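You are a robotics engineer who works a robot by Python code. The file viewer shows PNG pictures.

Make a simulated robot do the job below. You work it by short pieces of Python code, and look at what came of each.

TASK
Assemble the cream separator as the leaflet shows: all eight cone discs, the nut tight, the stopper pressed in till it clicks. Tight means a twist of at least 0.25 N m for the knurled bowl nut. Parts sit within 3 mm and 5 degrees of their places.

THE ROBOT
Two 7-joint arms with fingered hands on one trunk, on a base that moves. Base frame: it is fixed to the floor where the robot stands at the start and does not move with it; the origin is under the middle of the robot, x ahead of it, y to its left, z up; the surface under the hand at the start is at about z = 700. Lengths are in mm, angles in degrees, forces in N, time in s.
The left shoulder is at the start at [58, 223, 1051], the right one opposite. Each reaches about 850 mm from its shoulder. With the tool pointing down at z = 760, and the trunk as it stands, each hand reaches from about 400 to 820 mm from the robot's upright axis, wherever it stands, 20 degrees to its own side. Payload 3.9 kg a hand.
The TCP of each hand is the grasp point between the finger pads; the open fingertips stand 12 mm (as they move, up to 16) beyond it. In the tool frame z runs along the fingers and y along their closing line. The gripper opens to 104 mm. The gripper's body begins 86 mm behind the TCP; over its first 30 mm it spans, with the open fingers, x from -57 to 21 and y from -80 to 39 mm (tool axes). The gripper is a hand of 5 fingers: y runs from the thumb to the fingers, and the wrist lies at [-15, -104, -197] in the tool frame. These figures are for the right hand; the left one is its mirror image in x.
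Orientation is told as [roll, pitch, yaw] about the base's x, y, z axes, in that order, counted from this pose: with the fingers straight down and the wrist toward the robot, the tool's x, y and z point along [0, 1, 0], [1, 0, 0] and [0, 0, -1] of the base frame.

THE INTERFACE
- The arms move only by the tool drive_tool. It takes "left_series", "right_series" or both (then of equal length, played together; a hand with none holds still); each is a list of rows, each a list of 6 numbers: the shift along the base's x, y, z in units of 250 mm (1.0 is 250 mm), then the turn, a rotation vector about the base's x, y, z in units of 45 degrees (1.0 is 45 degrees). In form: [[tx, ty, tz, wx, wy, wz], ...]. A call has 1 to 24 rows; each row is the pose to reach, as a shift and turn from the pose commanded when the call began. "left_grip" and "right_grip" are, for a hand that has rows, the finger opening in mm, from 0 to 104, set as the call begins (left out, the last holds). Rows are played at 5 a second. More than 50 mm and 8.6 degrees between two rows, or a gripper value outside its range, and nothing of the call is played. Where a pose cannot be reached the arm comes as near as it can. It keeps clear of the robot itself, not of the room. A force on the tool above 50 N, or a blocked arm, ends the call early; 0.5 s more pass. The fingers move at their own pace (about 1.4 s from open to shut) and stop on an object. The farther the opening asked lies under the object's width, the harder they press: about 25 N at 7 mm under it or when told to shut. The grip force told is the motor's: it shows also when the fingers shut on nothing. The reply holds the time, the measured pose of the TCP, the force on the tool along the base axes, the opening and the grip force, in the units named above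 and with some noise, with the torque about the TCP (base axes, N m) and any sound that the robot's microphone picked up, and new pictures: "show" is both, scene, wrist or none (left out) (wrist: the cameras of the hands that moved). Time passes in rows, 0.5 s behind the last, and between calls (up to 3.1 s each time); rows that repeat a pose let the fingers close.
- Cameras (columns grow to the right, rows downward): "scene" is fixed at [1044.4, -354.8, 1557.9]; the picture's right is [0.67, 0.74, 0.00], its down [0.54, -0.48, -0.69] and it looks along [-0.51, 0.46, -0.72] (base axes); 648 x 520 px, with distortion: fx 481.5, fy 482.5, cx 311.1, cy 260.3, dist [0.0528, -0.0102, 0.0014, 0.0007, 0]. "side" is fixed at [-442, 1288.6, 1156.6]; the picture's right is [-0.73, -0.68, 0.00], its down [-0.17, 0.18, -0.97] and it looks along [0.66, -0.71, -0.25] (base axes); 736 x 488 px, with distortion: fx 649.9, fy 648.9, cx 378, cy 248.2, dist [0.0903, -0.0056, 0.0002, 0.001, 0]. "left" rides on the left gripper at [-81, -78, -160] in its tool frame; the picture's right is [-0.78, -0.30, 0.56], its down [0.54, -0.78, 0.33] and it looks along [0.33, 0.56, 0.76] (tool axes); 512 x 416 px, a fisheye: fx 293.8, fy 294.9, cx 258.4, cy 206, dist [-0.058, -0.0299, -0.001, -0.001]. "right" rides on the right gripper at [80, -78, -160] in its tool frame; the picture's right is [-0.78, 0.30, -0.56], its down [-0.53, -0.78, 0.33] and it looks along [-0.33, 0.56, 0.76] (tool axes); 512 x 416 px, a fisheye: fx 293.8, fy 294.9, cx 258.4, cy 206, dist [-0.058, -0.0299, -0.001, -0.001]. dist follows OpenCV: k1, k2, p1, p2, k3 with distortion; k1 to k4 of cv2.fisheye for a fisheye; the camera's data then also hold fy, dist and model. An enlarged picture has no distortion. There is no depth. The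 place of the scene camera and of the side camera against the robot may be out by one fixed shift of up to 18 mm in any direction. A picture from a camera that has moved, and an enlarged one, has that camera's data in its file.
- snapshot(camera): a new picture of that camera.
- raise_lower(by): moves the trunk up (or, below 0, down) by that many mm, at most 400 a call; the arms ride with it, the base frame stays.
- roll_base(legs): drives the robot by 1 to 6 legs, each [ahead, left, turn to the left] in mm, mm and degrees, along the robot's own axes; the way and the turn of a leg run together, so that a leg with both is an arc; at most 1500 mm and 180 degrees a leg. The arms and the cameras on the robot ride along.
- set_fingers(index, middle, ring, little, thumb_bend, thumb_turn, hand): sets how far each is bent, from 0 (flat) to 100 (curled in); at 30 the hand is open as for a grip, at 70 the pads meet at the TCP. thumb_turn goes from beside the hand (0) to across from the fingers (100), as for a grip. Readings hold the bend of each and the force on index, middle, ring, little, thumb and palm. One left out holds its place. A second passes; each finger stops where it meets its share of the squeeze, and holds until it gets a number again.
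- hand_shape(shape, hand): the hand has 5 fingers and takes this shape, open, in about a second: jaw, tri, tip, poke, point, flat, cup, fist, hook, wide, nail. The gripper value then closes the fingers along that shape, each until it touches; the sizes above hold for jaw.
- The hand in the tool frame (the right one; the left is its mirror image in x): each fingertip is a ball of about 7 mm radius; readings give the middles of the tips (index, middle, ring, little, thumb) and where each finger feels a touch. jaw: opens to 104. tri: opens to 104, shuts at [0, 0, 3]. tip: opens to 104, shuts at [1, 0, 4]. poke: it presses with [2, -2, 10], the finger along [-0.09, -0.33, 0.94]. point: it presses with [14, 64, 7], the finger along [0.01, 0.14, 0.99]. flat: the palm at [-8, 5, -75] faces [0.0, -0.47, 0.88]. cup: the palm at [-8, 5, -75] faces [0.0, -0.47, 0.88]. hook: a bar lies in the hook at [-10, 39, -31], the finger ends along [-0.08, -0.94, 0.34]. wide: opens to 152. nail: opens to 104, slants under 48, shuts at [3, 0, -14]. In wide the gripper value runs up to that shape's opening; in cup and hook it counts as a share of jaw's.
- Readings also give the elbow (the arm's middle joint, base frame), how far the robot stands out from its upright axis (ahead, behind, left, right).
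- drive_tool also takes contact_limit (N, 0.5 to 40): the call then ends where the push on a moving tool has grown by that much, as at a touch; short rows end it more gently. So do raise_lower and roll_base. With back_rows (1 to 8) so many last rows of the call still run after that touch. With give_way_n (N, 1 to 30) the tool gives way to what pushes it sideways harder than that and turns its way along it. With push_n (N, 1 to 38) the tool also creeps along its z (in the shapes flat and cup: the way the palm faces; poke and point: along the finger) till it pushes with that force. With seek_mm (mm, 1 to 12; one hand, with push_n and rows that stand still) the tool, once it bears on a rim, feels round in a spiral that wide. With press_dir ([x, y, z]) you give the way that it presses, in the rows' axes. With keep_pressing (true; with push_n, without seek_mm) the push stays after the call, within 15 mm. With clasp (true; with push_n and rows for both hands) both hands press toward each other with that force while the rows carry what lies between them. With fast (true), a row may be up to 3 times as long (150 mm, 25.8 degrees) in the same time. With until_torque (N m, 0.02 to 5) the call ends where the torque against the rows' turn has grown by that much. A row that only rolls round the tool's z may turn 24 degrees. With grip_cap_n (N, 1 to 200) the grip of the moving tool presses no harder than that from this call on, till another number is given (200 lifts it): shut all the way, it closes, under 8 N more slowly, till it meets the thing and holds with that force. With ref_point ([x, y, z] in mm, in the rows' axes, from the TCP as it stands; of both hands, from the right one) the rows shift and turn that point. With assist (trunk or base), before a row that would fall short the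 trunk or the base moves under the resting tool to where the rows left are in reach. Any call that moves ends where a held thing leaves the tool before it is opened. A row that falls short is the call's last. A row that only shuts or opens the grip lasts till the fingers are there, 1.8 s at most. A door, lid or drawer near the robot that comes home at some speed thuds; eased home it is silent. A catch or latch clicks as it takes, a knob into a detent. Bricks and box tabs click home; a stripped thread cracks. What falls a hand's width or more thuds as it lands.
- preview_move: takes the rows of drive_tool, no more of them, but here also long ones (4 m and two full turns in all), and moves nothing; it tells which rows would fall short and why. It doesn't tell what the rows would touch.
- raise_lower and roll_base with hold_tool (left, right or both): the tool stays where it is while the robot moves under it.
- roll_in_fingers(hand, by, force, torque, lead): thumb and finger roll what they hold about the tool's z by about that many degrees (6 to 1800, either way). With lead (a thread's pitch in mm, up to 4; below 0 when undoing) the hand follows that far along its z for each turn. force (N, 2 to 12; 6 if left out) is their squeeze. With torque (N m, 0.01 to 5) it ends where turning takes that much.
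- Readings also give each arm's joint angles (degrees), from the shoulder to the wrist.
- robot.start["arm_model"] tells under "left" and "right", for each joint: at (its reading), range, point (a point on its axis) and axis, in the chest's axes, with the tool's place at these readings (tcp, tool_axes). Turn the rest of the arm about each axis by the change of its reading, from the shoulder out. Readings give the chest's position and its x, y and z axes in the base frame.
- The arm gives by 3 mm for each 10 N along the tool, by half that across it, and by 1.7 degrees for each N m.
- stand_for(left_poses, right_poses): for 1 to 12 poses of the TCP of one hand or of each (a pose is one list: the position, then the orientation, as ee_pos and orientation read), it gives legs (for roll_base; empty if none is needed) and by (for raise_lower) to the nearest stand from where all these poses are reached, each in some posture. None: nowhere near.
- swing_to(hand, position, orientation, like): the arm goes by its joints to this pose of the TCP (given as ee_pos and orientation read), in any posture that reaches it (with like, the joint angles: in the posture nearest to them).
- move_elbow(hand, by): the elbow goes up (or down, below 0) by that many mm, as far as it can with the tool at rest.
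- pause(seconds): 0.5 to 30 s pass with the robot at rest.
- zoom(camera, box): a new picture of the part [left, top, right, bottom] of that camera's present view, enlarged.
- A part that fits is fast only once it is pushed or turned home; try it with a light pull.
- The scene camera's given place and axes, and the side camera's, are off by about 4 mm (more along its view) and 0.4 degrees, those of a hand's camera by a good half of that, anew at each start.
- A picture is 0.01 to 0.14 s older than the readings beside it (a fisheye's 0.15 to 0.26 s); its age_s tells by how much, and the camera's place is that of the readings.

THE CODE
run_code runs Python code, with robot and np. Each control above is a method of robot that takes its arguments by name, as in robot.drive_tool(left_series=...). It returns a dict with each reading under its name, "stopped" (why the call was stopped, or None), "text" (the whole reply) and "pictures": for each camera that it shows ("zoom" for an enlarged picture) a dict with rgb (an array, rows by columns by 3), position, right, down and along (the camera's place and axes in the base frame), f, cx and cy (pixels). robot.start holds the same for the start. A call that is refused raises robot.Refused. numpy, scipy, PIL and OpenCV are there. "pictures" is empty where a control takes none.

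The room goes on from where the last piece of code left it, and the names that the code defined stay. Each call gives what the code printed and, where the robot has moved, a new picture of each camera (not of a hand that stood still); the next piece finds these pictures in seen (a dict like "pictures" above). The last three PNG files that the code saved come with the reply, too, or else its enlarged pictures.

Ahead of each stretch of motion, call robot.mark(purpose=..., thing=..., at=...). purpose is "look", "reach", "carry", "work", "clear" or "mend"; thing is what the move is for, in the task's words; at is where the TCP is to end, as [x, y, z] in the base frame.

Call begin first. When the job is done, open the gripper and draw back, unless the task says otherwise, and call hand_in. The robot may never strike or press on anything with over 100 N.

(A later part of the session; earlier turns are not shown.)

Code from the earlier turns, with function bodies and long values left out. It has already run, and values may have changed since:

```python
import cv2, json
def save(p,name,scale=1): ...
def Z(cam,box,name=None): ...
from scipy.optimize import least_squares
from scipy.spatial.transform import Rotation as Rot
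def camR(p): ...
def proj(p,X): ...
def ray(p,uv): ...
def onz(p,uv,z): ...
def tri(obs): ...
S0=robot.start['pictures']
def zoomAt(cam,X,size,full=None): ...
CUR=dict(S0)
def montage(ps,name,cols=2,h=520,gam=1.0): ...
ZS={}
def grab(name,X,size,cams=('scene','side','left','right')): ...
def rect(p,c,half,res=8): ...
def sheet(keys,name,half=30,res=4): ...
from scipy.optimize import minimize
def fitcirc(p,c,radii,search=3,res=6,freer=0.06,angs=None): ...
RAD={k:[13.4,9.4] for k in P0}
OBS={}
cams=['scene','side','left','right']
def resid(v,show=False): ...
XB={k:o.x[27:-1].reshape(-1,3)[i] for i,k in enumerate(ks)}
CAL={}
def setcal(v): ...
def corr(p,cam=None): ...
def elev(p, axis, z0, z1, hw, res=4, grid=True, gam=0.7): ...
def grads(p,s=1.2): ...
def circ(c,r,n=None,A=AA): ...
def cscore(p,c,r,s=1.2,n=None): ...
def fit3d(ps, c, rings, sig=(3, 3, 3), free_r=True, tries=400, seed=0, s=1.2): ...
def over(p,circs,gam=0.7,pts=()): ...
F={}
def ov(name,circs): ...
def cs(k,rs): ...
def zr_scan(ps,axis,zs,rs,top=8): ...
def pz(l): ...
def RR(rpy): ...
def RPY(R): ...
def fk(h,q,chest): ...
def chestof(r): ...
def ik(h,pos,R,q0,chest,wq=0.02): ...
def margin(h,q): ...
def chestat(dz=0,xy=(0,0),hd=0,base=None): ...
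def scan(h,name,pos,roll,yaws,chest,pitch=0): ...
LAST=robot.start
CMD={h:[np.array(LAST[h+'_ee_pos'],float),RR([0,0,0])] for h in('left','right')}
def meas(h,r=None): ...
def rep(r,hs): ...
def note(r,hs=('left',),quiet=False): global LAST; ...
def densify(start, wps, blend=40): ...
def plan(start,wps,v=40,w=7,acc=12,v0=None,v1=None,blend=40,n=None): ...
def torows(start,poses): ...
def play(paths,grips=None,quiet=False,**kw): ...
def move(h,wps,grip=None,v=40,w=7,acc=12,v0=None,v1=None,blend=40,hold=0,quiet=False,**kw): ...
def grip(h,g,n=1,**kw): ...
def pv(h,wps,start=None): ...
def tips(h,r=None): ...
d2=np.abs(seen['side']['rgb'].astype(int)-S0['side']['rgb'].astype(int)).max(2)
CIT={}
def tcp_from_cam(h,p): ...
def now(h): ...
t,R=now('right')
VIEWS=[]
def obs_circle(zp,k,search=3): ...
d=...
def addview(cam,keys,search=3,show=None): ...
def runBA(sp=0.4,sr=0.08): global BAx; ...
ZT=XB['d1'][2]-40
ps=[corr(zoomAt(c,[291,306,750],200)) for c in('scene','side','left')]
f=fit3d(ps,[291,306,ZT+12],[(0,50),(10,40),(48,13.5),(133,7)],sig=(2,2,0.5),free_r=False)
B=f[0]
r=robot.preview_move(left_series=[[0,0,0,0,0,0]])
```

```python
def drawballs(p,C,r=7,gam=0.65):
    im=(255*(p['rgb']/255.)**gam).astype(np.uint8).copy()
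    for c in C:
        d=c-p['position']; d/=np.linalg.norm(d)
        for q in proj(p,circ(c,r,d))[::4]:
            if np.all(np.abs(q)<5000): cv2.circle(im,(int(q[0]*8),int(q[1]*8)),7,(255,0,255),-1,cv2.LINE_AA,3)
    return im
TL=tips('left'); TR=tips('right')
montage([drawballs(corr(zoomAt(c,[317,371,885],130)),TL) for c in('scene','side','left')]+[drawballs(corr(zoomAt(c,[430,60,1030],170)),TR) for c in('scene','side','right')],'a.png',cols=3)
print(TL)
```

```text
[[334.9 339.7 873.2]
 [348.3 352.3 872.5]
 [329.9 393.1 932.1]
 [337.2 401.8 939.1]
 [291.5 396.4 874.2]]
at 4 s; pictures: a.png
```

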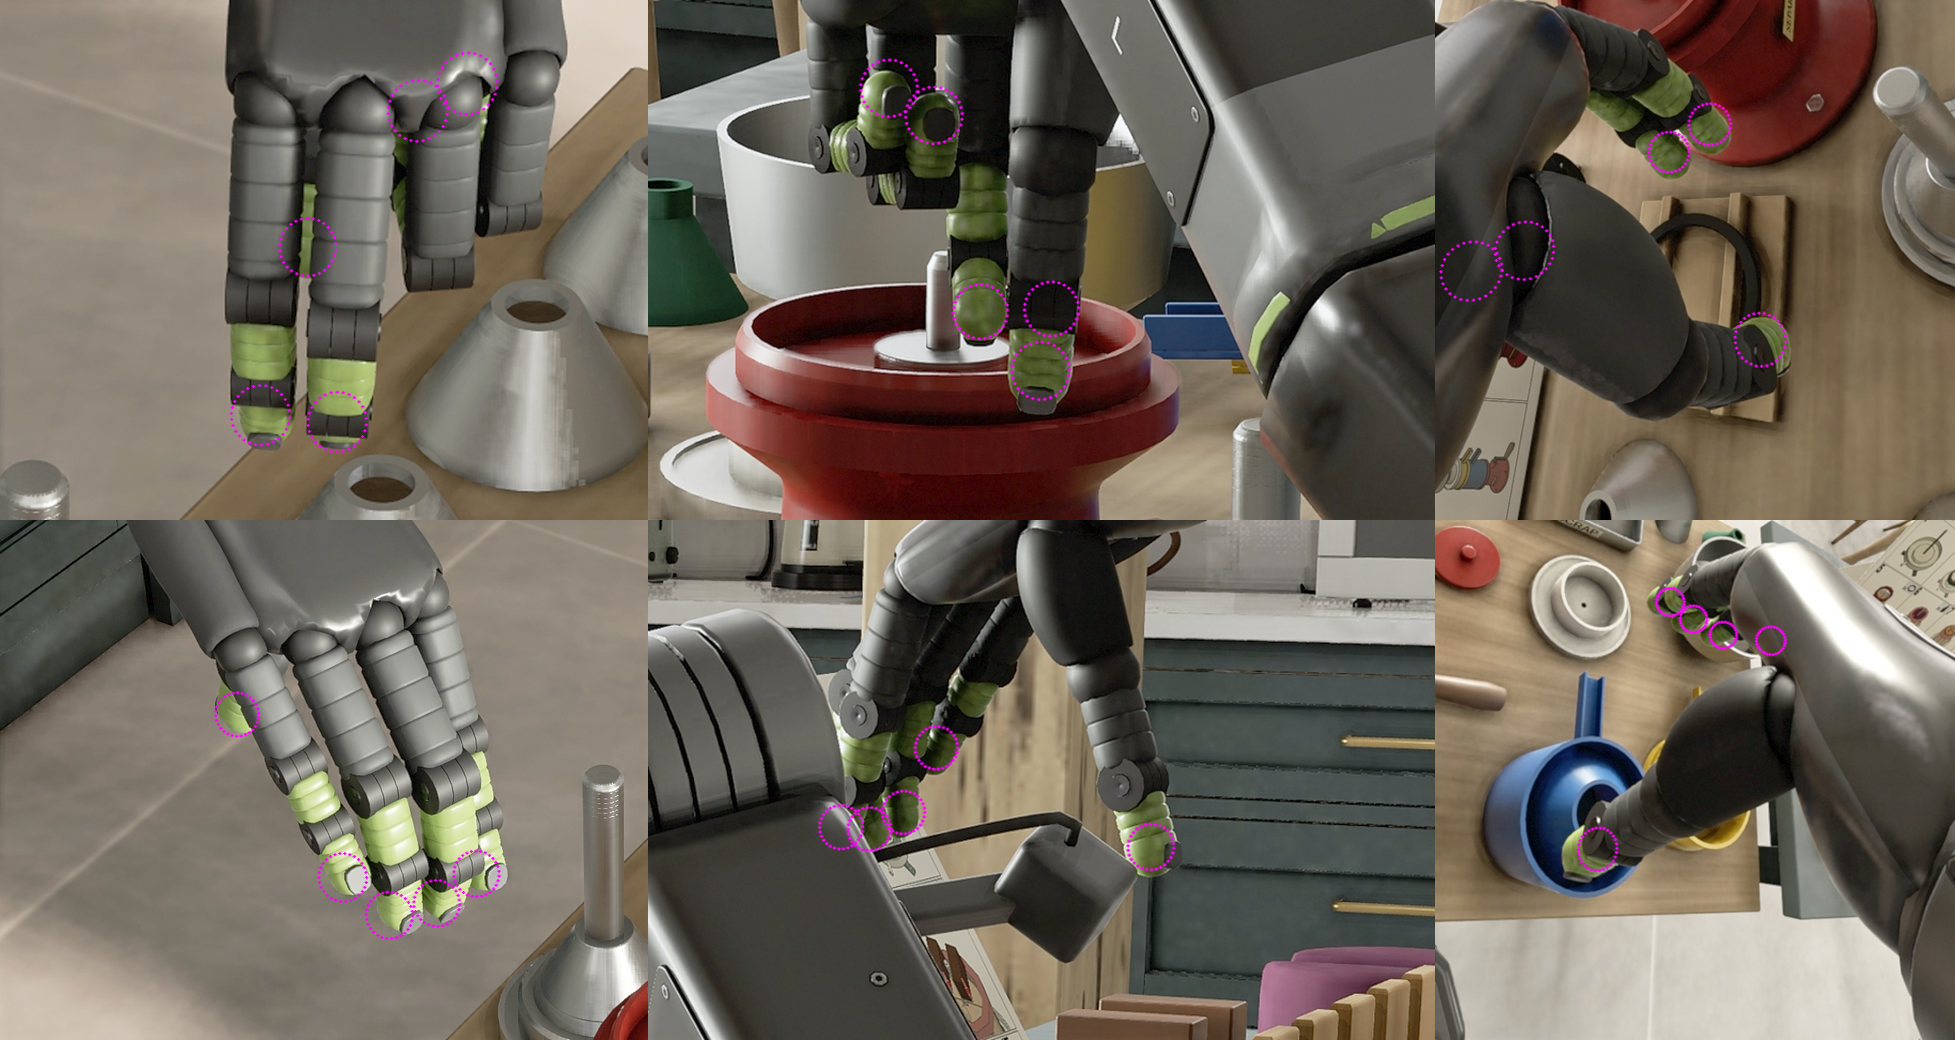

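```python
def sync(h): CMD[h]=[meas(h)[0],CMD[h][1]]
sync('left')
XB['base']=np.array([B[0],B[1],ZT])
wp=[([B[0],B[1],875],[0,0,-60],22),([B[0],B[1],826],None)]
pv('left',wp+[([B[0],B[1],1005],None),([450,248,1010],[0,0,-45]),([450,248,953],None)])
robot.mark(purpose='reach',thing='bowl base',at=[float(B[0]),float(B[1]),826.])
r=move('left',wp,v=25,acc=8)
print(now('left')[0])
CUR.update({c:robot.snapshot(camera=c)['pictures'][c] for c in('scene','side')})
montage([drawballs(corr(zoomAt(c,[B[0],B[1],830],130)),tips('left')) for c in('scene','side','left')],'a.png',cols=3)
```

```text
every row is in reach
left fingertips at the last pose, as now bent (base frame): [[469.0, 217.0, 948.0], [482.0, 230.0, 948.0], [463.0, 271.0, 1007.0], [470.0, 279.0, 1014.0], [425.0, 273.0, 949.0]]
t=6.0 stopped=None
 left pos [289.7, 307.7, 825.3] rpy [-0.1, 0.1, -59.9] (cmd [288.1 307.7 826. ] [  0.   0. -60.]) F [-0.4, 0.4, -0.8] T [-0.03, 0.01, -0.01] w 55.2 gf 0.0
   ff [0.1, 0.0, 0.0, 0.0, 0.0, 0.0] q [-7.3, 48.9, 36.4, 137.8, 91.6, -95.8, -30.0] elbow [14.9, 478.0, 849.0]
 chest [19.2, 1.9, 1057.2] ["left joints allow a turn about the tool's z of: [190.0, -10.0]"]
[288.4 306.1 826.4]
at 6 s; pictures: scene, left, side, a.png
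```

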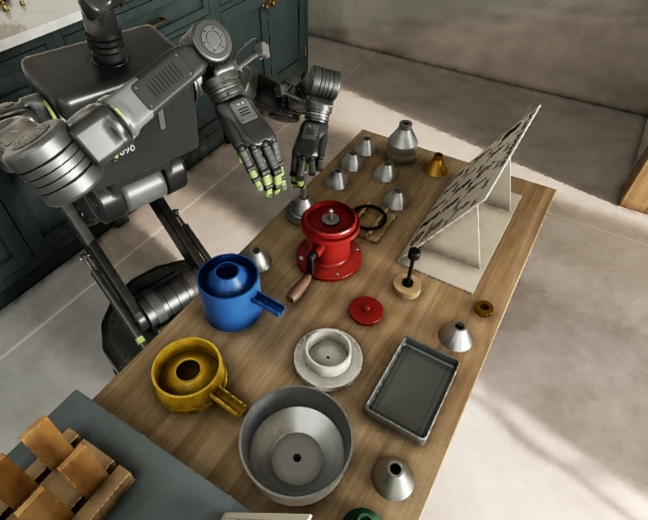

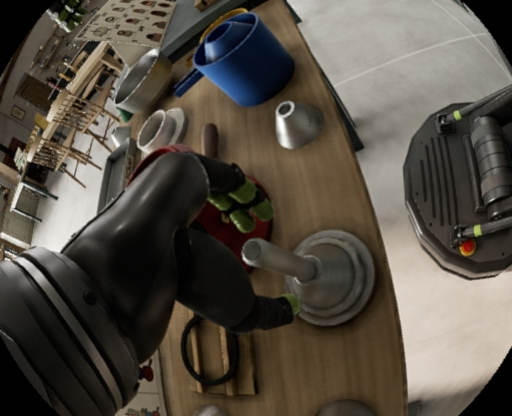

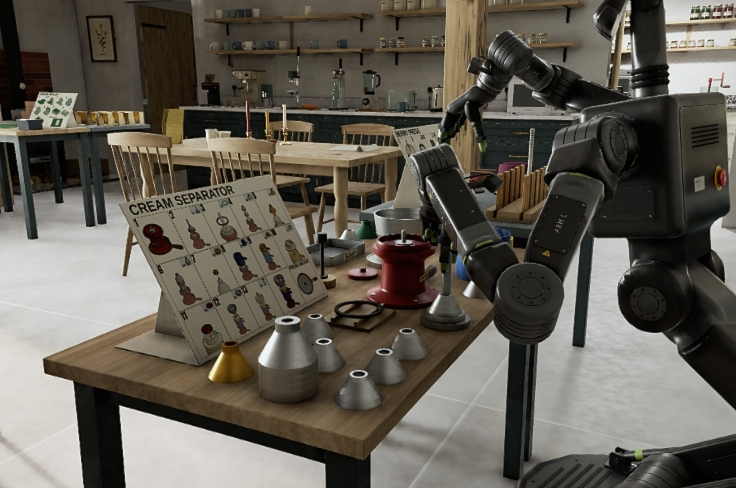

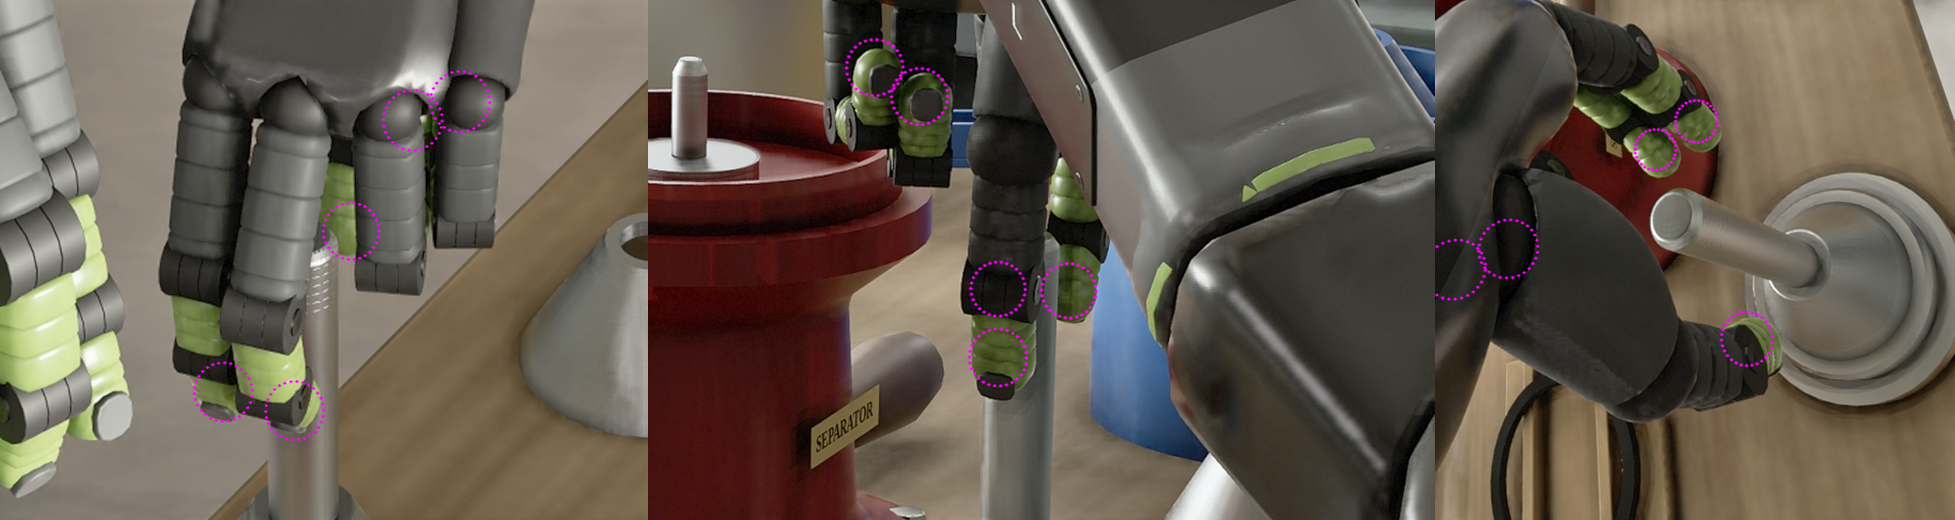

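```python
r=grip('left',0); print(r['left_fingertips'])
H=XB['plat'].copy()
ok=r['left_grip_width']>10 and r['left_finger_force']>5
if ok:
    robot.mark(purpose='carry',thing='bowl base',at=[float(H[0]),float(H[1]),953.5])
    r=move('left',[([B[0],B[1],1008],None,60),([H[0],H[1],1008],[0,0,-45],15),([H[0],H[1],992],None)],v=35,acc=8)
    print(r['left_fingertips'])
```

```text
t=8.6 stopped=None
 left pos [289.6, 307.9, 825.3] rpy [-0.1, 0.0, -59.9] (cmd [288.1 307.7 826. ] [  0.   0. -60.]) F [0.5, 1.2, 0.5] T [-0.06, -0.02, -0.01] w 9.0 gf 17.2
   ff [6.9, 8.2, 0.1, 0.0, 15.2, 0.0] q [-7.3, 48.8, 36.4, 137.8, 91.6, -95.8, -30.0] elbow [10.9, 477.4, 848.6]
 chest [19.2, 2.1, 1057.2] ["left joints allow a turn about the tool's z of: [190.0, -10.0]"]
[[-8.8, 9.8, 4.2], [9.7, 10.7, 3.6], [24.8, -8.1, -59.8], [35.9, -7.5, -66.6], [0.2, -13.1, 2.8]]
at 9 s; pictures: scene, left, side
```

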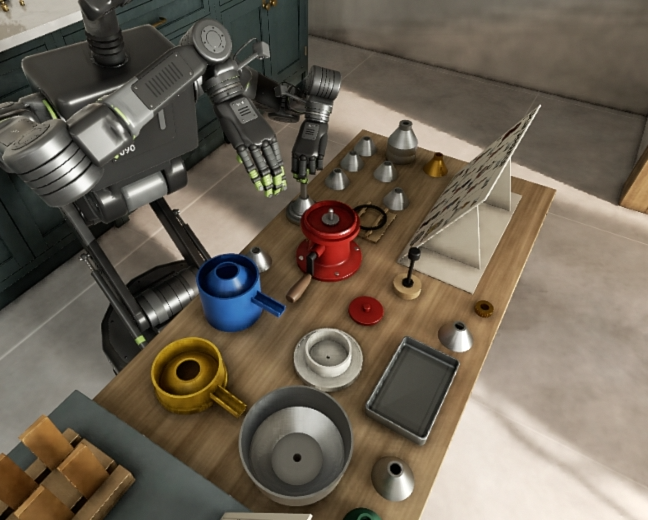

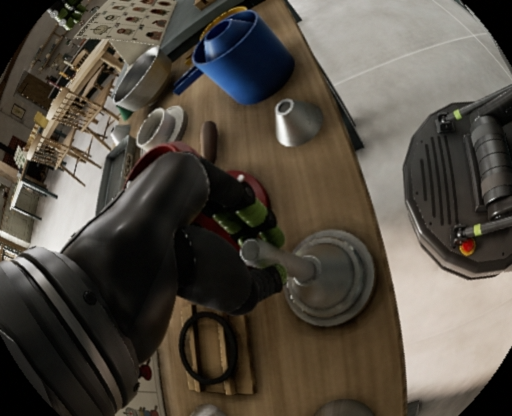

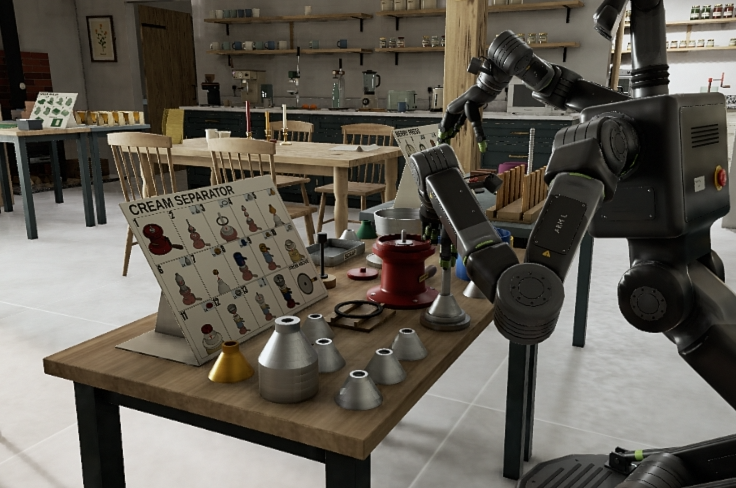

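```python
robot.mark(purpose='carry',thing='bowl base',at=[float(H[0]),float(H[1]),953.5])
r=move('left',[([B[0],B[1],1008],None,50),([H[0],H[1],1008],[0,0,-45],15),([H[0],H[1],992],None)],v=35,acc=8)
print(r['left_fingertips'])
def look(cs,X,size):
    out=[]
    for c in cs:
        if c in('left','right'): now(c)
        out.append(corr(zoomAt(c,X,size)))
    return out
def fitpose(ps,c,rings,sig=(2,2,1.5),tilt=1.5,tries=500,s=1.2,seed=0,n0=(0,0),prior=0):
    rng=np.random.default_rng(seed); c=np.array(c,float); sg=np.r_[sig,tilt,tilt]; act=sg>0
    def un(u):
        v=np.zeros(5); v[act]=u; n=np.array([np.tan(np.radians(v[3]+n0[0])),np.tan(np.radians(v[4]+n0[1])),1]); return c+v[:3],n/np.linalg.norm(n),v[3:]+n0
    def f(u,s):
        cc,n,_=un(u); return -sum(cscore(p,cc+n*dz,r,s,n) for p in ps for dz,r in rings)/len(ps)/len(rings)+prior*np.sum((u/sg[act])**2)
    U=rng.normal(size=(tries,act.sum()))*sg[act]; U[0]=0
    Fv=np.array([f(u,3.0) for u in U]); best=None
    for u in U[np.argsort(Fv)[:3]]:
        for ss in (2.5,s):
            o=minimize(f,u,args=(ss,),method='Nelder-Mead',options=dict(initial_simplex=np.vstack([u,u+np.eye(len(u))*0.6]),xatol=0.04,fatol=1e-3)); u=o.x
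        if best is None or o.fun<best.fun: best=o
    cc,n,t=un(best.x); print('fit',np.round(cc,2).tolist(),'tilt',np.round(t,2).tolist(),'score %.2f'%-best.fun)
    return cc,n
def showfit(ps,cc,n,rings,name='a.png',extra=(),h=520,cols=None):
    montage([over(p,[(cc+n*dz,r,n) for dz,r in rings]+list(extra)) for p in ps],name,cols=cols or (2 if len(ps)==4 else 3),h=h)
ps=look(['scene','side','left','right'],[H[0],H[1],900],190)
RB=[(0,50),(12,50),(22,40),(60,13.5)]
cc,n=fitpose(ps,[H[0],H[1],866],RB); showfit(ps,cc,n,RB); print(cc-H)
```

```text
t=11.9 stopped=None
 left pos [451.6, 249.0, 991.5] rpy [-0.1, 0.0, -45.2] (cmd [450.3 247.9 992. ] [  0.   0. -45.]) F [-0.6, 1.1, -3.3] T [-0.04, -0.01, 0.04] w 8.0 gf 25.2
   ff [15.1, 10.2, 0.1, 0.0, 19.8, 0.0] q [-11.4, 120.3, 32.1, 114.8, 124.9, -48.6, -10.4] elbow [136.2, 500.5, 1206.8]
 chest [19.5, 3.1, 1055.7] ["left joints allow a turn about the tool's z of: [130.0, -140.0]"]
[[-10.1, 8.1, 4.2], [14.2, 8.9, 2.8], [25.2, -4.7, -66.1], [36.2, -6.1, -70.7], [4.2, -11.0, 0.3]]
fit [442.64, 255.3, 865.75] tilt [4.27, -2.6] score 2.42
[-7.7  7.4 38.1]
at 12 s; pictures: scene, left, side, a.png
```

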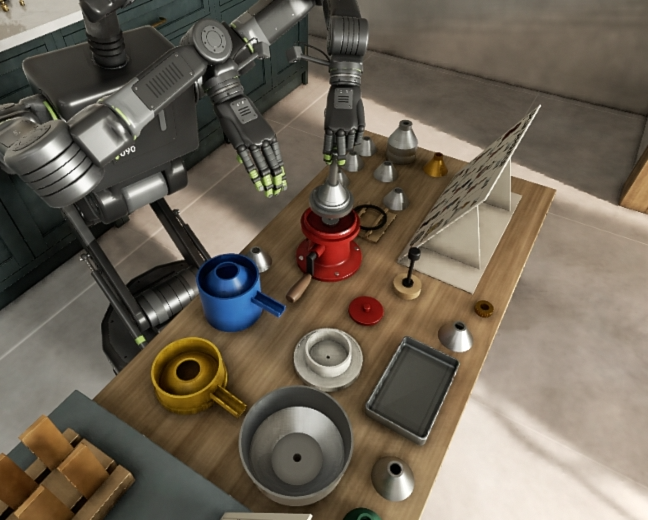

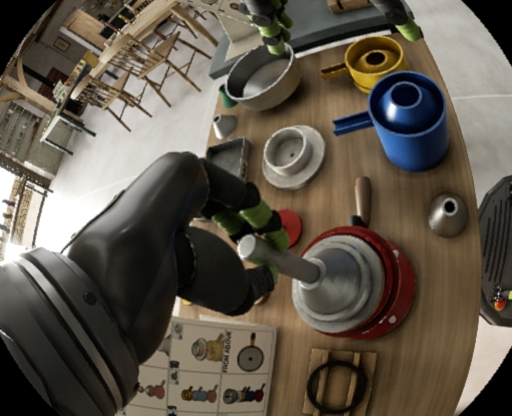

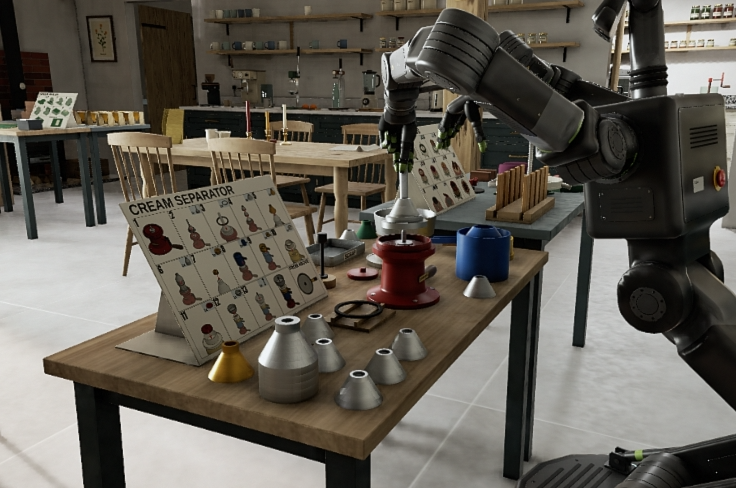

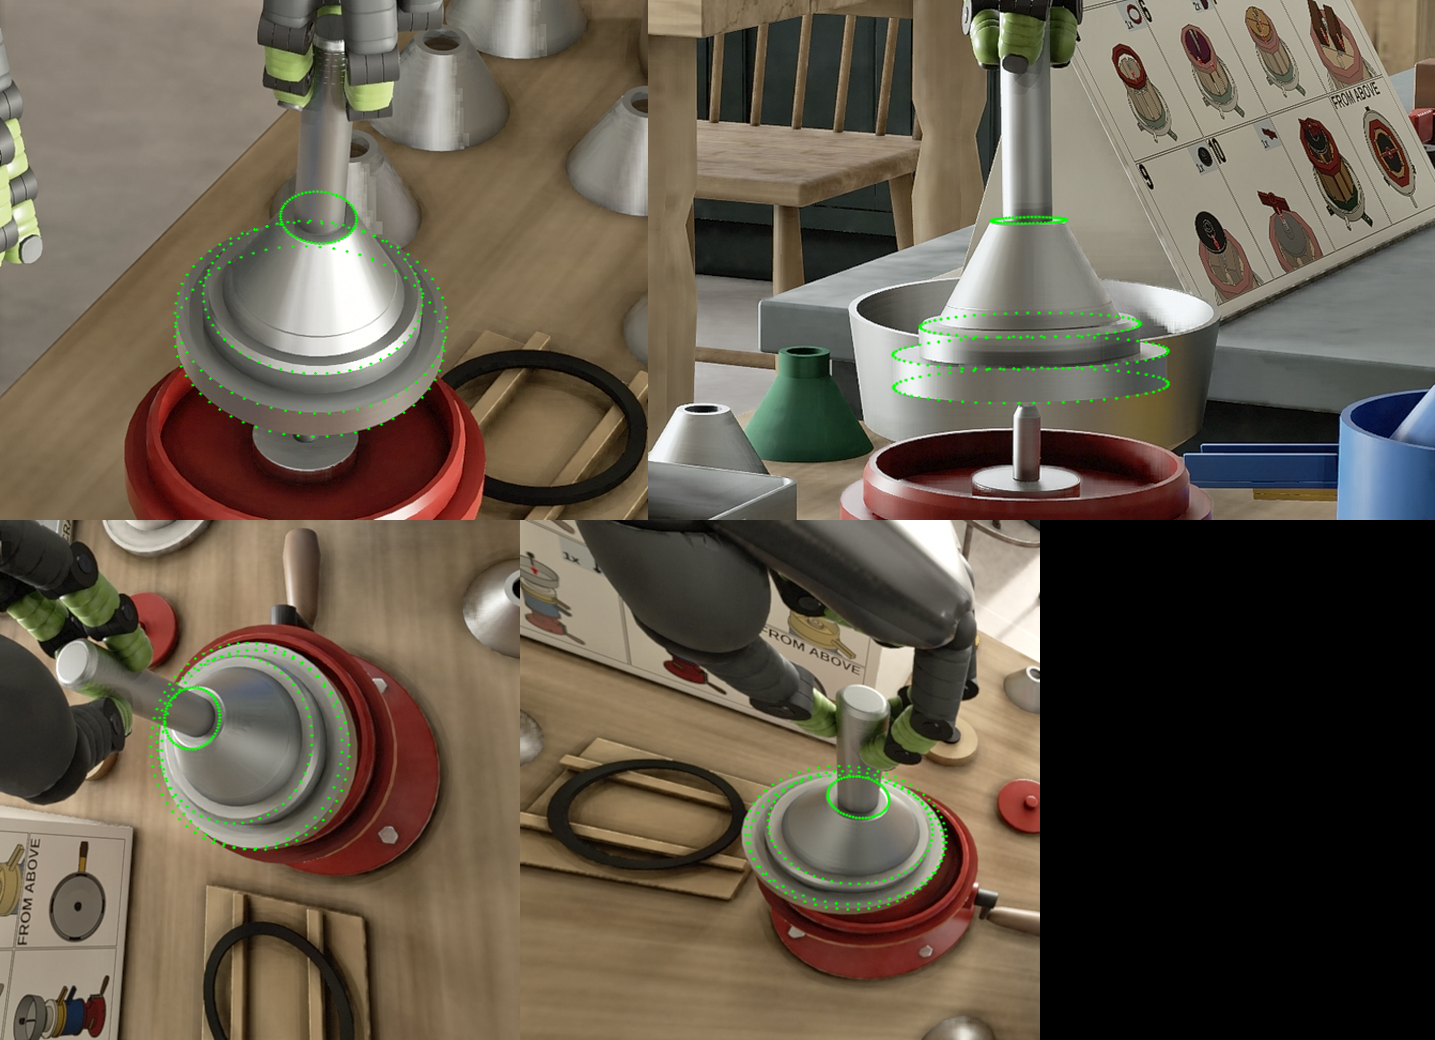

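```python
ps=look(['scene','side'],[H[0],H[1],900],150)
cc,n=fitpose(ps,cc,RB,sig=(1,1,0.7),tilt=1,n0=(4.3,-2.6)); showfit(ps,cc,n,RB+[(145,7)],cols=2); print(cc-H, cc+n*126-meas('left')[0])
```

```text
fit [442.19, 255.92, 865.68] tilt [4.63, -2.88] score 2.45
[-8.2  8.1 38. ] [ 0.7  0.6 -0.4]
at 12 s; pictures: a.png
```

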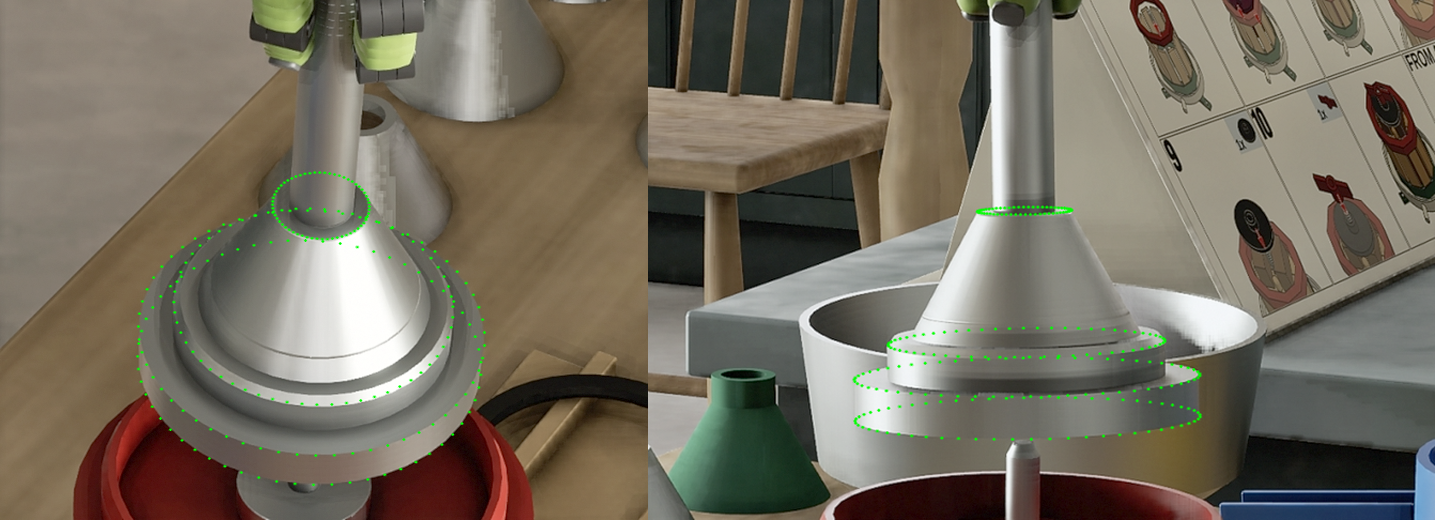

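```python
def aligned(h,cc,n,target,dyaw=0):
    p,R=meas(h); ax=np.cross(n,[0,0,1]); s=np.linalg.norm(ax)
    Q=Rot.from_rotvec(ax/s*np.arcsin(s)).as_matrix() if s>1e-9 else np.eye(3)
    Q=Rot.from_euler('z',dyaw,degrees=True).as_matrix()@Q
    newp=np.array(target,float)+Q@(p-cc)
    return CMD[h][0]+(newp-p),Q@CMD[h][1]
tp,tR=aligned('left',cc,n,[H[0],H[1],859.5])
r=move('left',[(tp,tR)],v=10,w=2.5,acc=5); print(r['left_fingertips'])
ps=look(['scene','side'],[H[0],H[1],895],150)
cc,n=fitpose(ps,[H[0],H[1],859.5],RB,sig=(1.5,1.5,0.7),tilt=1); showfit(ps,cc,n,RB+[(145,7)],cols=2); print(cc-H)
```

```text
t=13.3 stopped=stopped in row 4 (left hand): the held thing left the tool; the commanded pose is now the measured one
 left pos [448.7, 247.6, 989.3] rpy [1.0, -4.2, -45.2] (cmd [448.7 247.6 989.3] [  1.   -4.2 -45.2]) F [-0.4, 0.3, -0.2] T [0.0, 0.01, -0.04] w 0.0 gf 24.8
   ff [0.1, 0.0, 0.0, 0.1, 0.1, 0.0] q [-9.5, 116.7, 30.6, 118.0, 121.4, -45.1, -9.3] elbow [124.9, 510.2, 1192.0]
 chest [19.3, 2.7, 1055.7] ["left joints allow a turn about the tool's z of: [160.0, -160.0]", 'stopped in row 4 (left hand): the held thing left the tool; the commanded pose is now the measured one']
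[[-9.2, -0.3, 1.8], [9.9, -7.6, -3.1], [25.2, -4.7, -66.1], [36.2, -6.1, -70.7], [-1.0, 13.5, -7.1]]
fit [454.27, 248.15, 860.18] tilt [2.05, -3.84] score 0.85
[ 3.9  0.3 32.5]
at 14 s; pictures: scene, left, side, a.png
```

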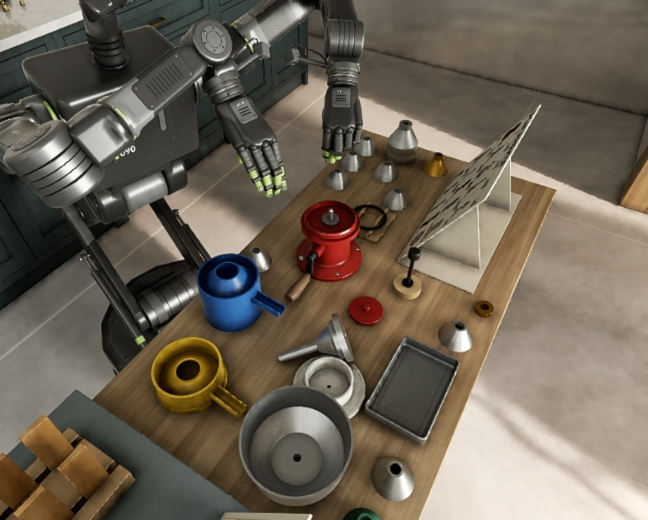

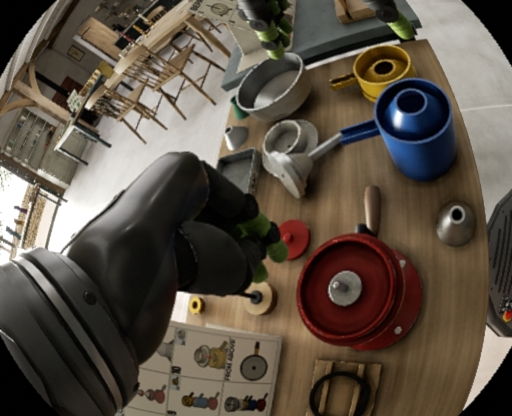

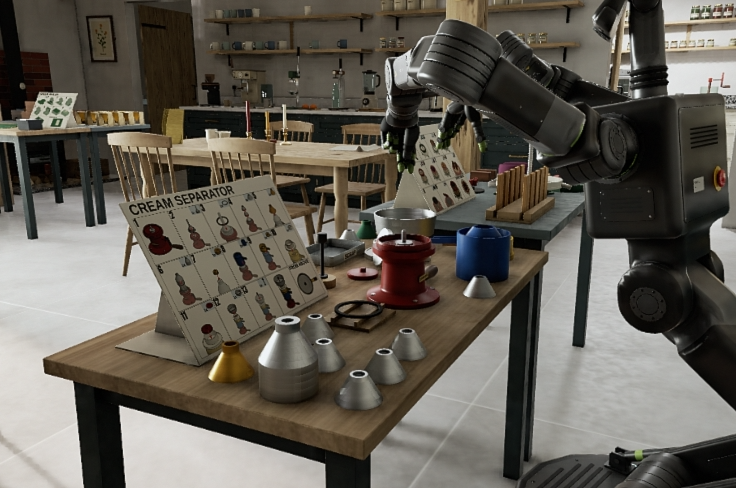

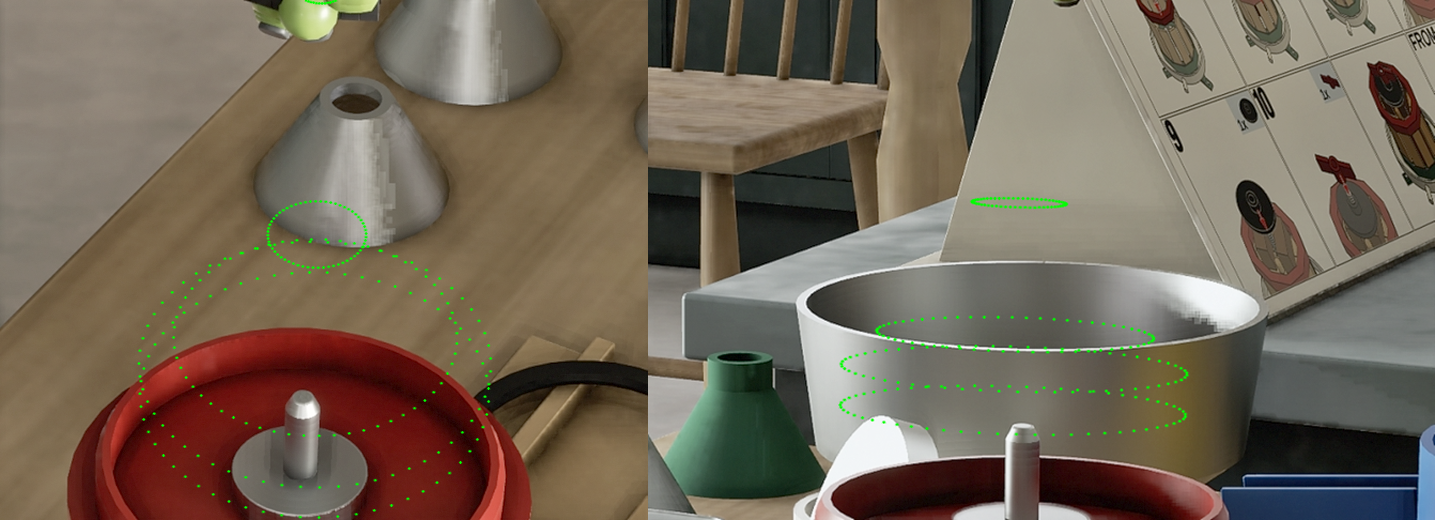

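```python
ps=look(['scene','side','left','right'],[620,30,740],300)
montage(ps,'a.png',gam=0.7,h=640)
d=np.abs(seen['scene']['rgb'].astype(int)-S0['scene']['rgb'].astype(int)).max(2)
montage([np.dstack([np.clip(d*3,0,255).astype(np.uint8)]*3)],'b.png',h=800)
```

```text
at 15 s; pictures: a.png, b.png
```

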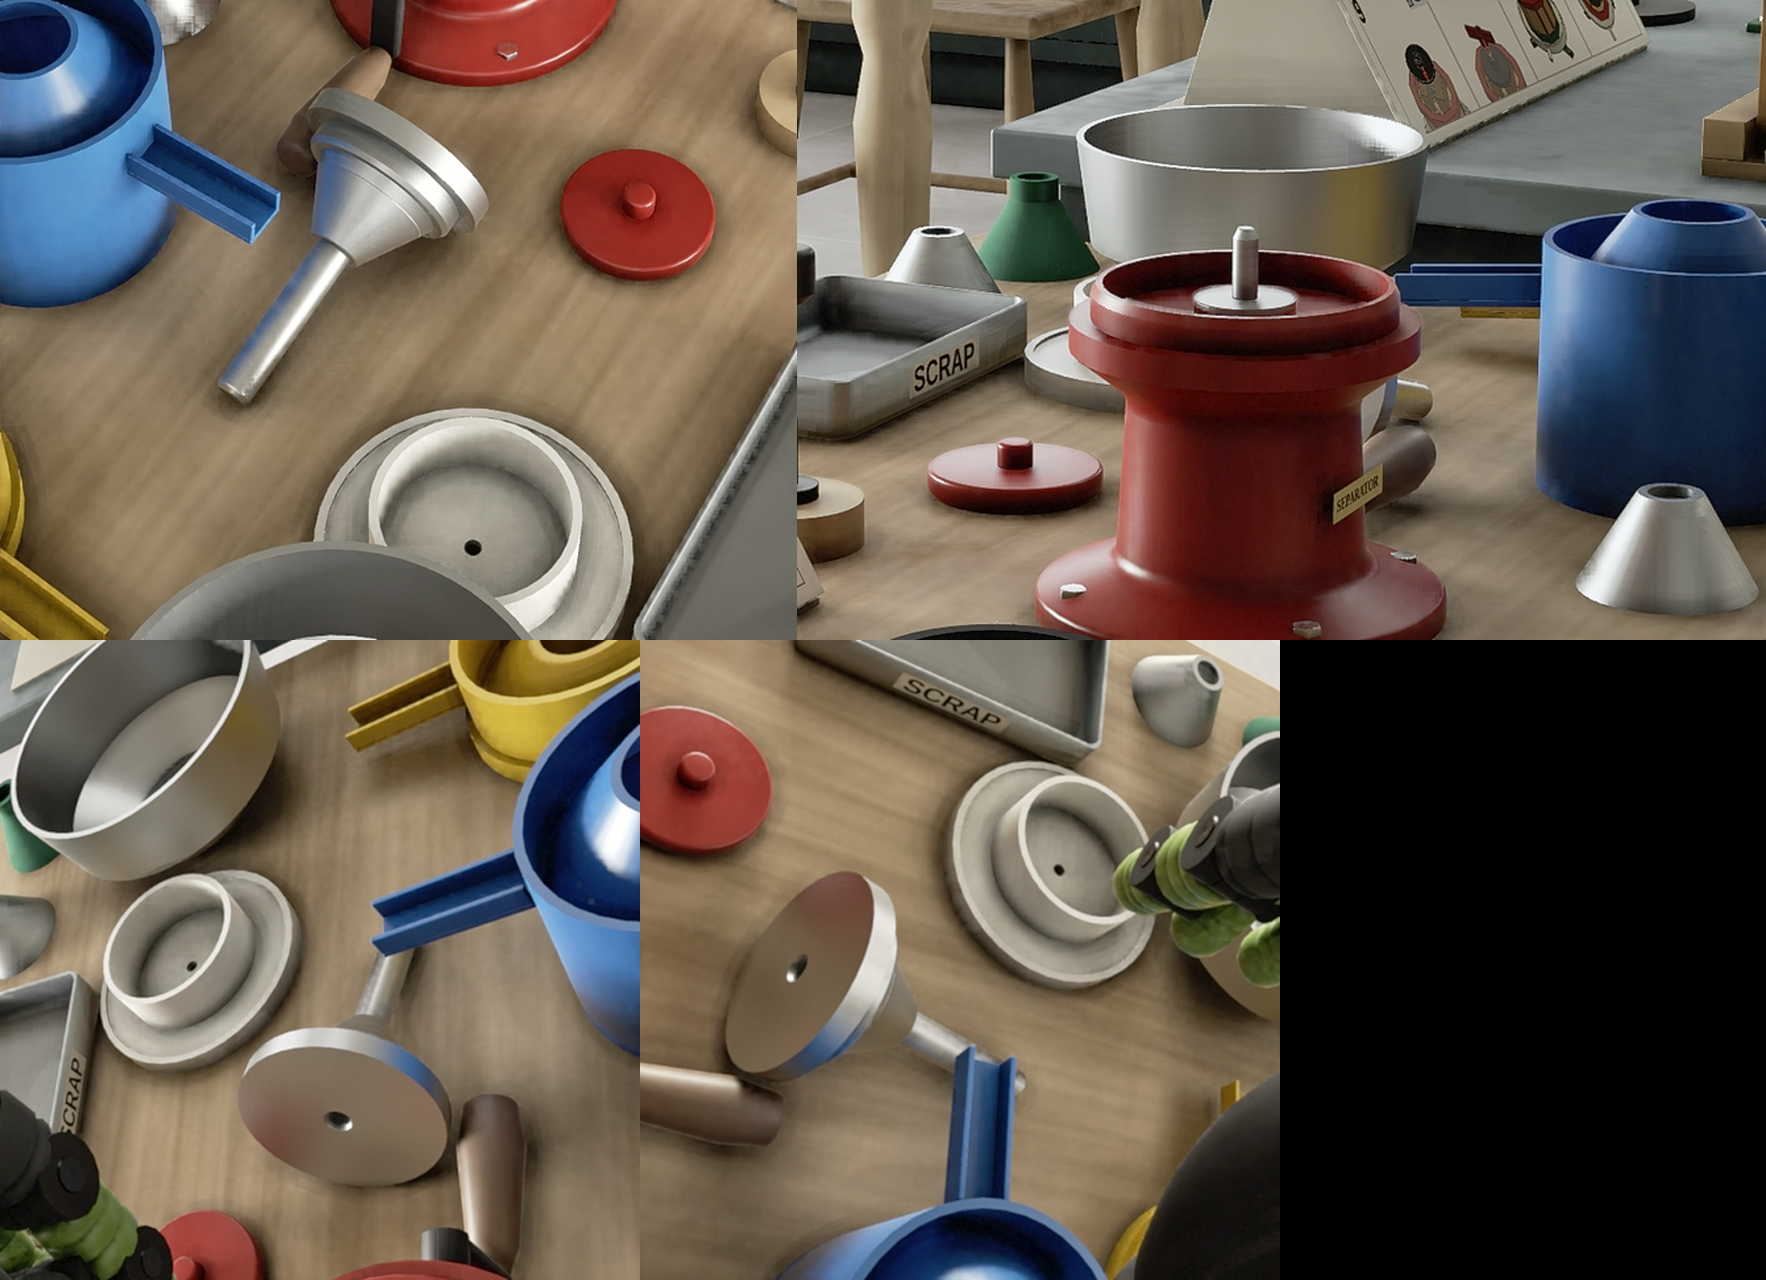

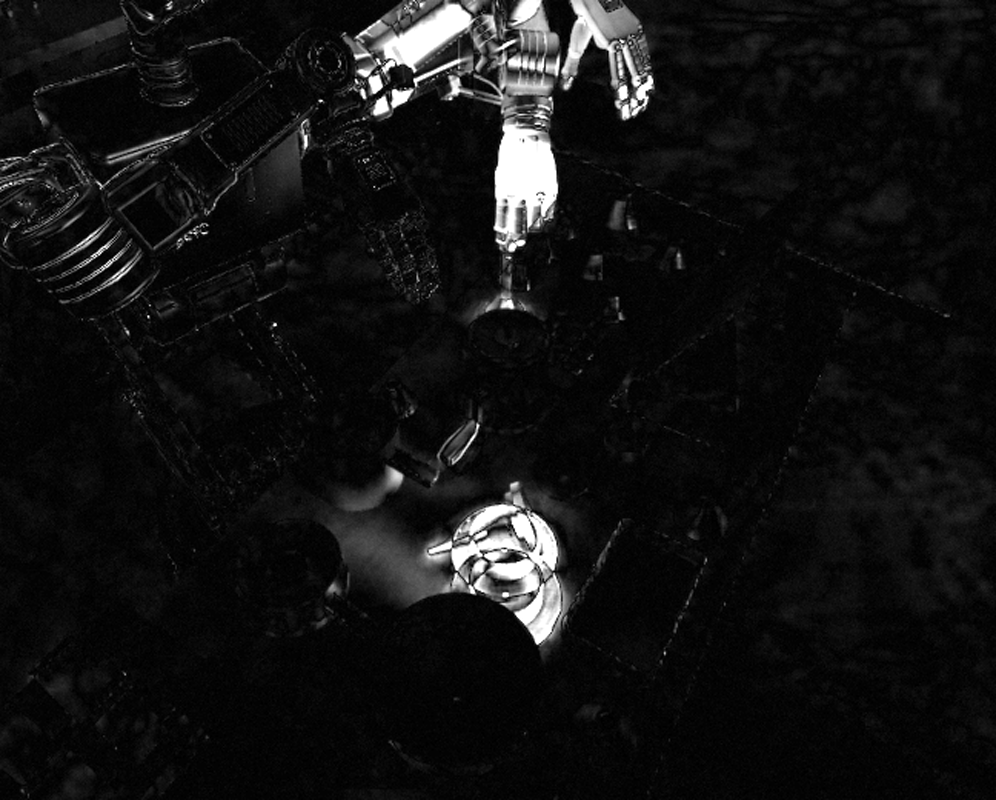

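```python
ps=look(['scene','left','right'],[570,40,740],280)
montage(ps,'a.png',gam=0.7,h=600,cols=3)
```

```text
at 15 s; pictures: a.png
```

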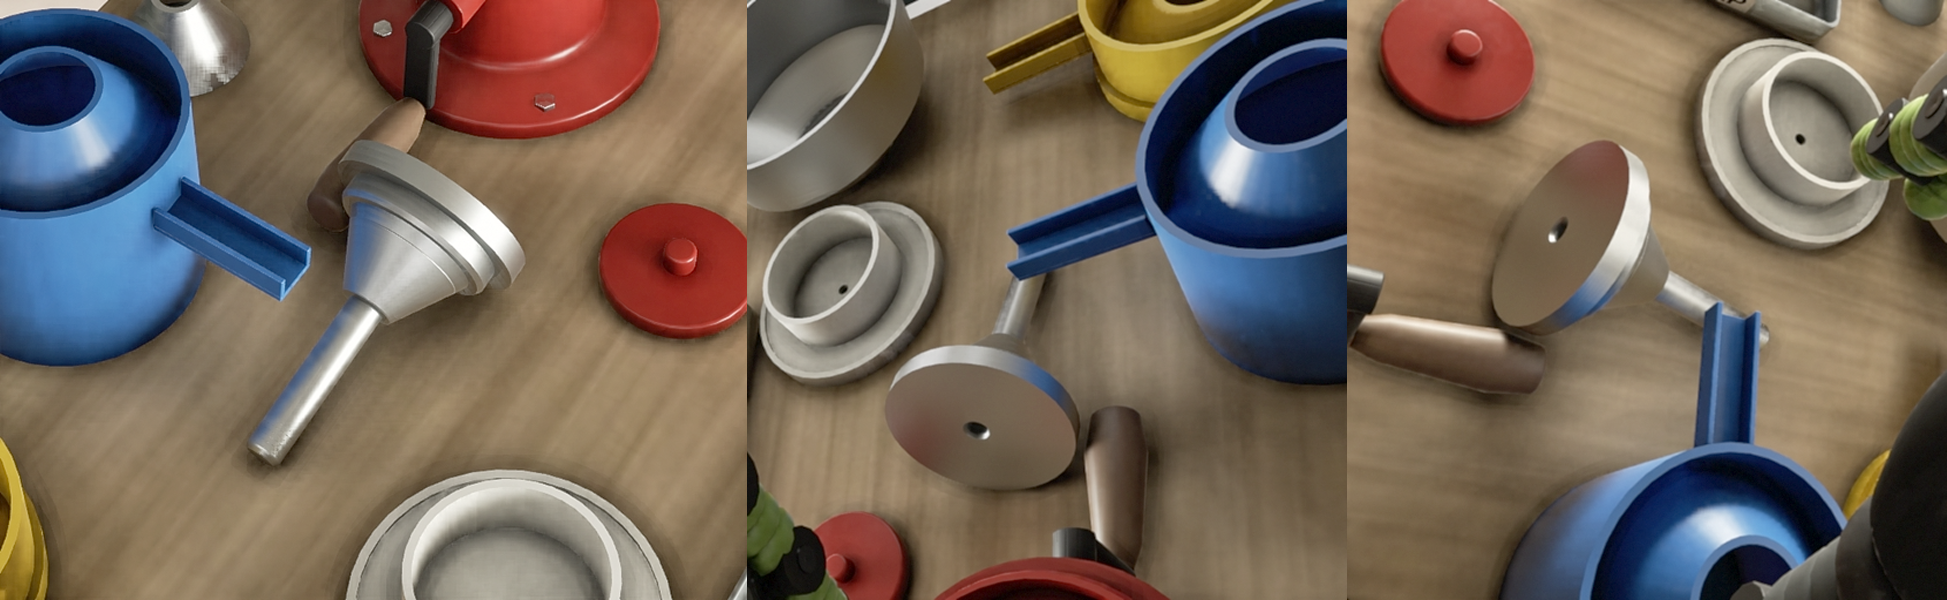

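```python
def register(p,feats,sig=(0.8,0.8,0.8,0.15,0.15,0.15)):
    pass
ps=look(['scene','left','right'],[565,55,740],220)
def axisfit(ps,c,az,el,rings,sig=(3,3,2,2,1),tries=900):
    rng=np.random.default_rng(0); sg=np.array(sig,float)
    def un(u):
        a,e=np.radians(az+u[3]),np.radians(el+u[4]); return np.array(c)+u[:3],np.array([np.cos(a)*np.cos(e),np.sin(a)*np.cos(e),np.sin(e)])
    def f(u,s):
        cc,n=un(u); return -sum(cscore(p,cc+n*dz,r,s,n) for p in ps for dz,r in rings)/len(ps)/len(rings)
    U=rng.normal(size=(tries,5))*sg; Fv=np.array([f(u,3.) for u in U]); best=None
    for u in U[np.argsort(Fv)[:3]]:
        for ss in(2.5,1.2):
            o=minimize(f,u,args=(ss,),method='Nelder-Mead',options=dict(initial_simplex=np.vstack([u,u+np.eye(5)*0.7]),xatol=0.04,fatol=1e-3)); u=o.x
        if best is None or o.fun<best.fun: best=o
    print(un(best.x)[0],az+best.x[3],el+best.x[4],-best.fun); return un(best.x)
RB2=[(0,50),(12,50),(22,40),(60,13.5),(143,9),(0,7)]
bc,bn=axisfit(ps,[552,104,751],-74,-17.4,RB2); showfit(ps,bc,bn,RB2)
TA=np.radians(16.7); U_=np.array([np.cos(TA),np.sin(TA),0]); V_=np.array([-np.sin(TA),np.cos(TA),0])
def uvz(X): X=np.array(X,float); return np.array([X@U_,X@V_,X[2]])
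def W(u,v,z): return u*U_+v*V_+np.array([0,0,z])
print('bottom',uvz(bc),'tip',bc+145*bn,uvz(bc+145*bn))
g=onz(corr(CUR['scene'],'scene'),(329,376),745.2); print(g)
pc=look(['scene','left','right'],g,190)
f=fit3d(pc[:1],g,[(0,45.7),(0,41.9),(-30.9,70),(-30.9,66.2)],sig=(4,4,0),free_r=False); print(f,uvz(f[0]),f[0]-XB['cham']); XB['cham']=f[0]
montage([over(p,[(f[0],45.7),(f[0]-[0,0,30.9],70)]) for p in pc],'b.png',cols=3)
for k in XB: print(k,uvz(XB[k]))
def toolrect(p,h,x0=0,res=3):
    t,R=meas(h); ys=np.arange(-170,90,1/res); zs=np.arange(-260,30,1/res); Y,ZZ=np.meshgrid(ys,zs)
    X=np.c_[np.full(Y.size,x0),Y.ravel(),ZZ.ravel()]@R.T+t; uv=proj(p,X).reshape(*Y.shape,2).astype(np.float32)
    return cv2.remap(p['rgb'],uv[...,0],uv[...,1],cv2.INTER_CUBIC)
hp=look(['scene','side','left'],[390,70,1120],330)+look(['scene','side','right'],[420,285,1080],330)
montage(hp,'c.png',cols=3,gam=0.55)
```

```text
[553.1 107.3 752.2] -79.45249824653217 -17.489937468993126 2.1708779199434036
bottom [560.6 -56.2 752.2] tip [578.4 -28.7 708.6] [ 545.8 -193.7  708.6]
[708.3   3.  745.2]
(array([711.3,   0.9, 745.2]), np.float64(0.0), np.float64(3.92)) [ 681.6 -203.6  745.2] [ 48.5 -43.6  -0. ]
d1 [365.5 576.6 740.3]
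d2 [367.6 484.8 740.3]
d3 [371.5 384.3 740.3]
d4 [477.4 491.1 740.3]
d5 [555.7 392.1 740.3]
d6 [360.2   2.5 740.3]
d7 [850.1  45.1 740.3]
d8 [ 856.3 -288.5  740.3]
brass [592.3 590.7 752.2]
hood [474.8 599.4 814.4]
basetop [410.2 265.7 845.2]
spindle [502.6 107.9 855.8]
stopper [707.9 113.6 827.7]
float [658.3   2.7 723.1]
nut [878.3 145.2 714.4]
ring [527.2 272.5 723.4]
plat [502.6 108.  827.7]
blue [ 399.4 -142.4  811. ]
yellow [ 440.6 -329.6  756.5]
cham [ 681.6 -203.6  745.2]
tank [ 702.  -350.7  794.6]
base [364.3 211.9 700.3]
at 15 s; pictures: a.png, b.png, c.png
```

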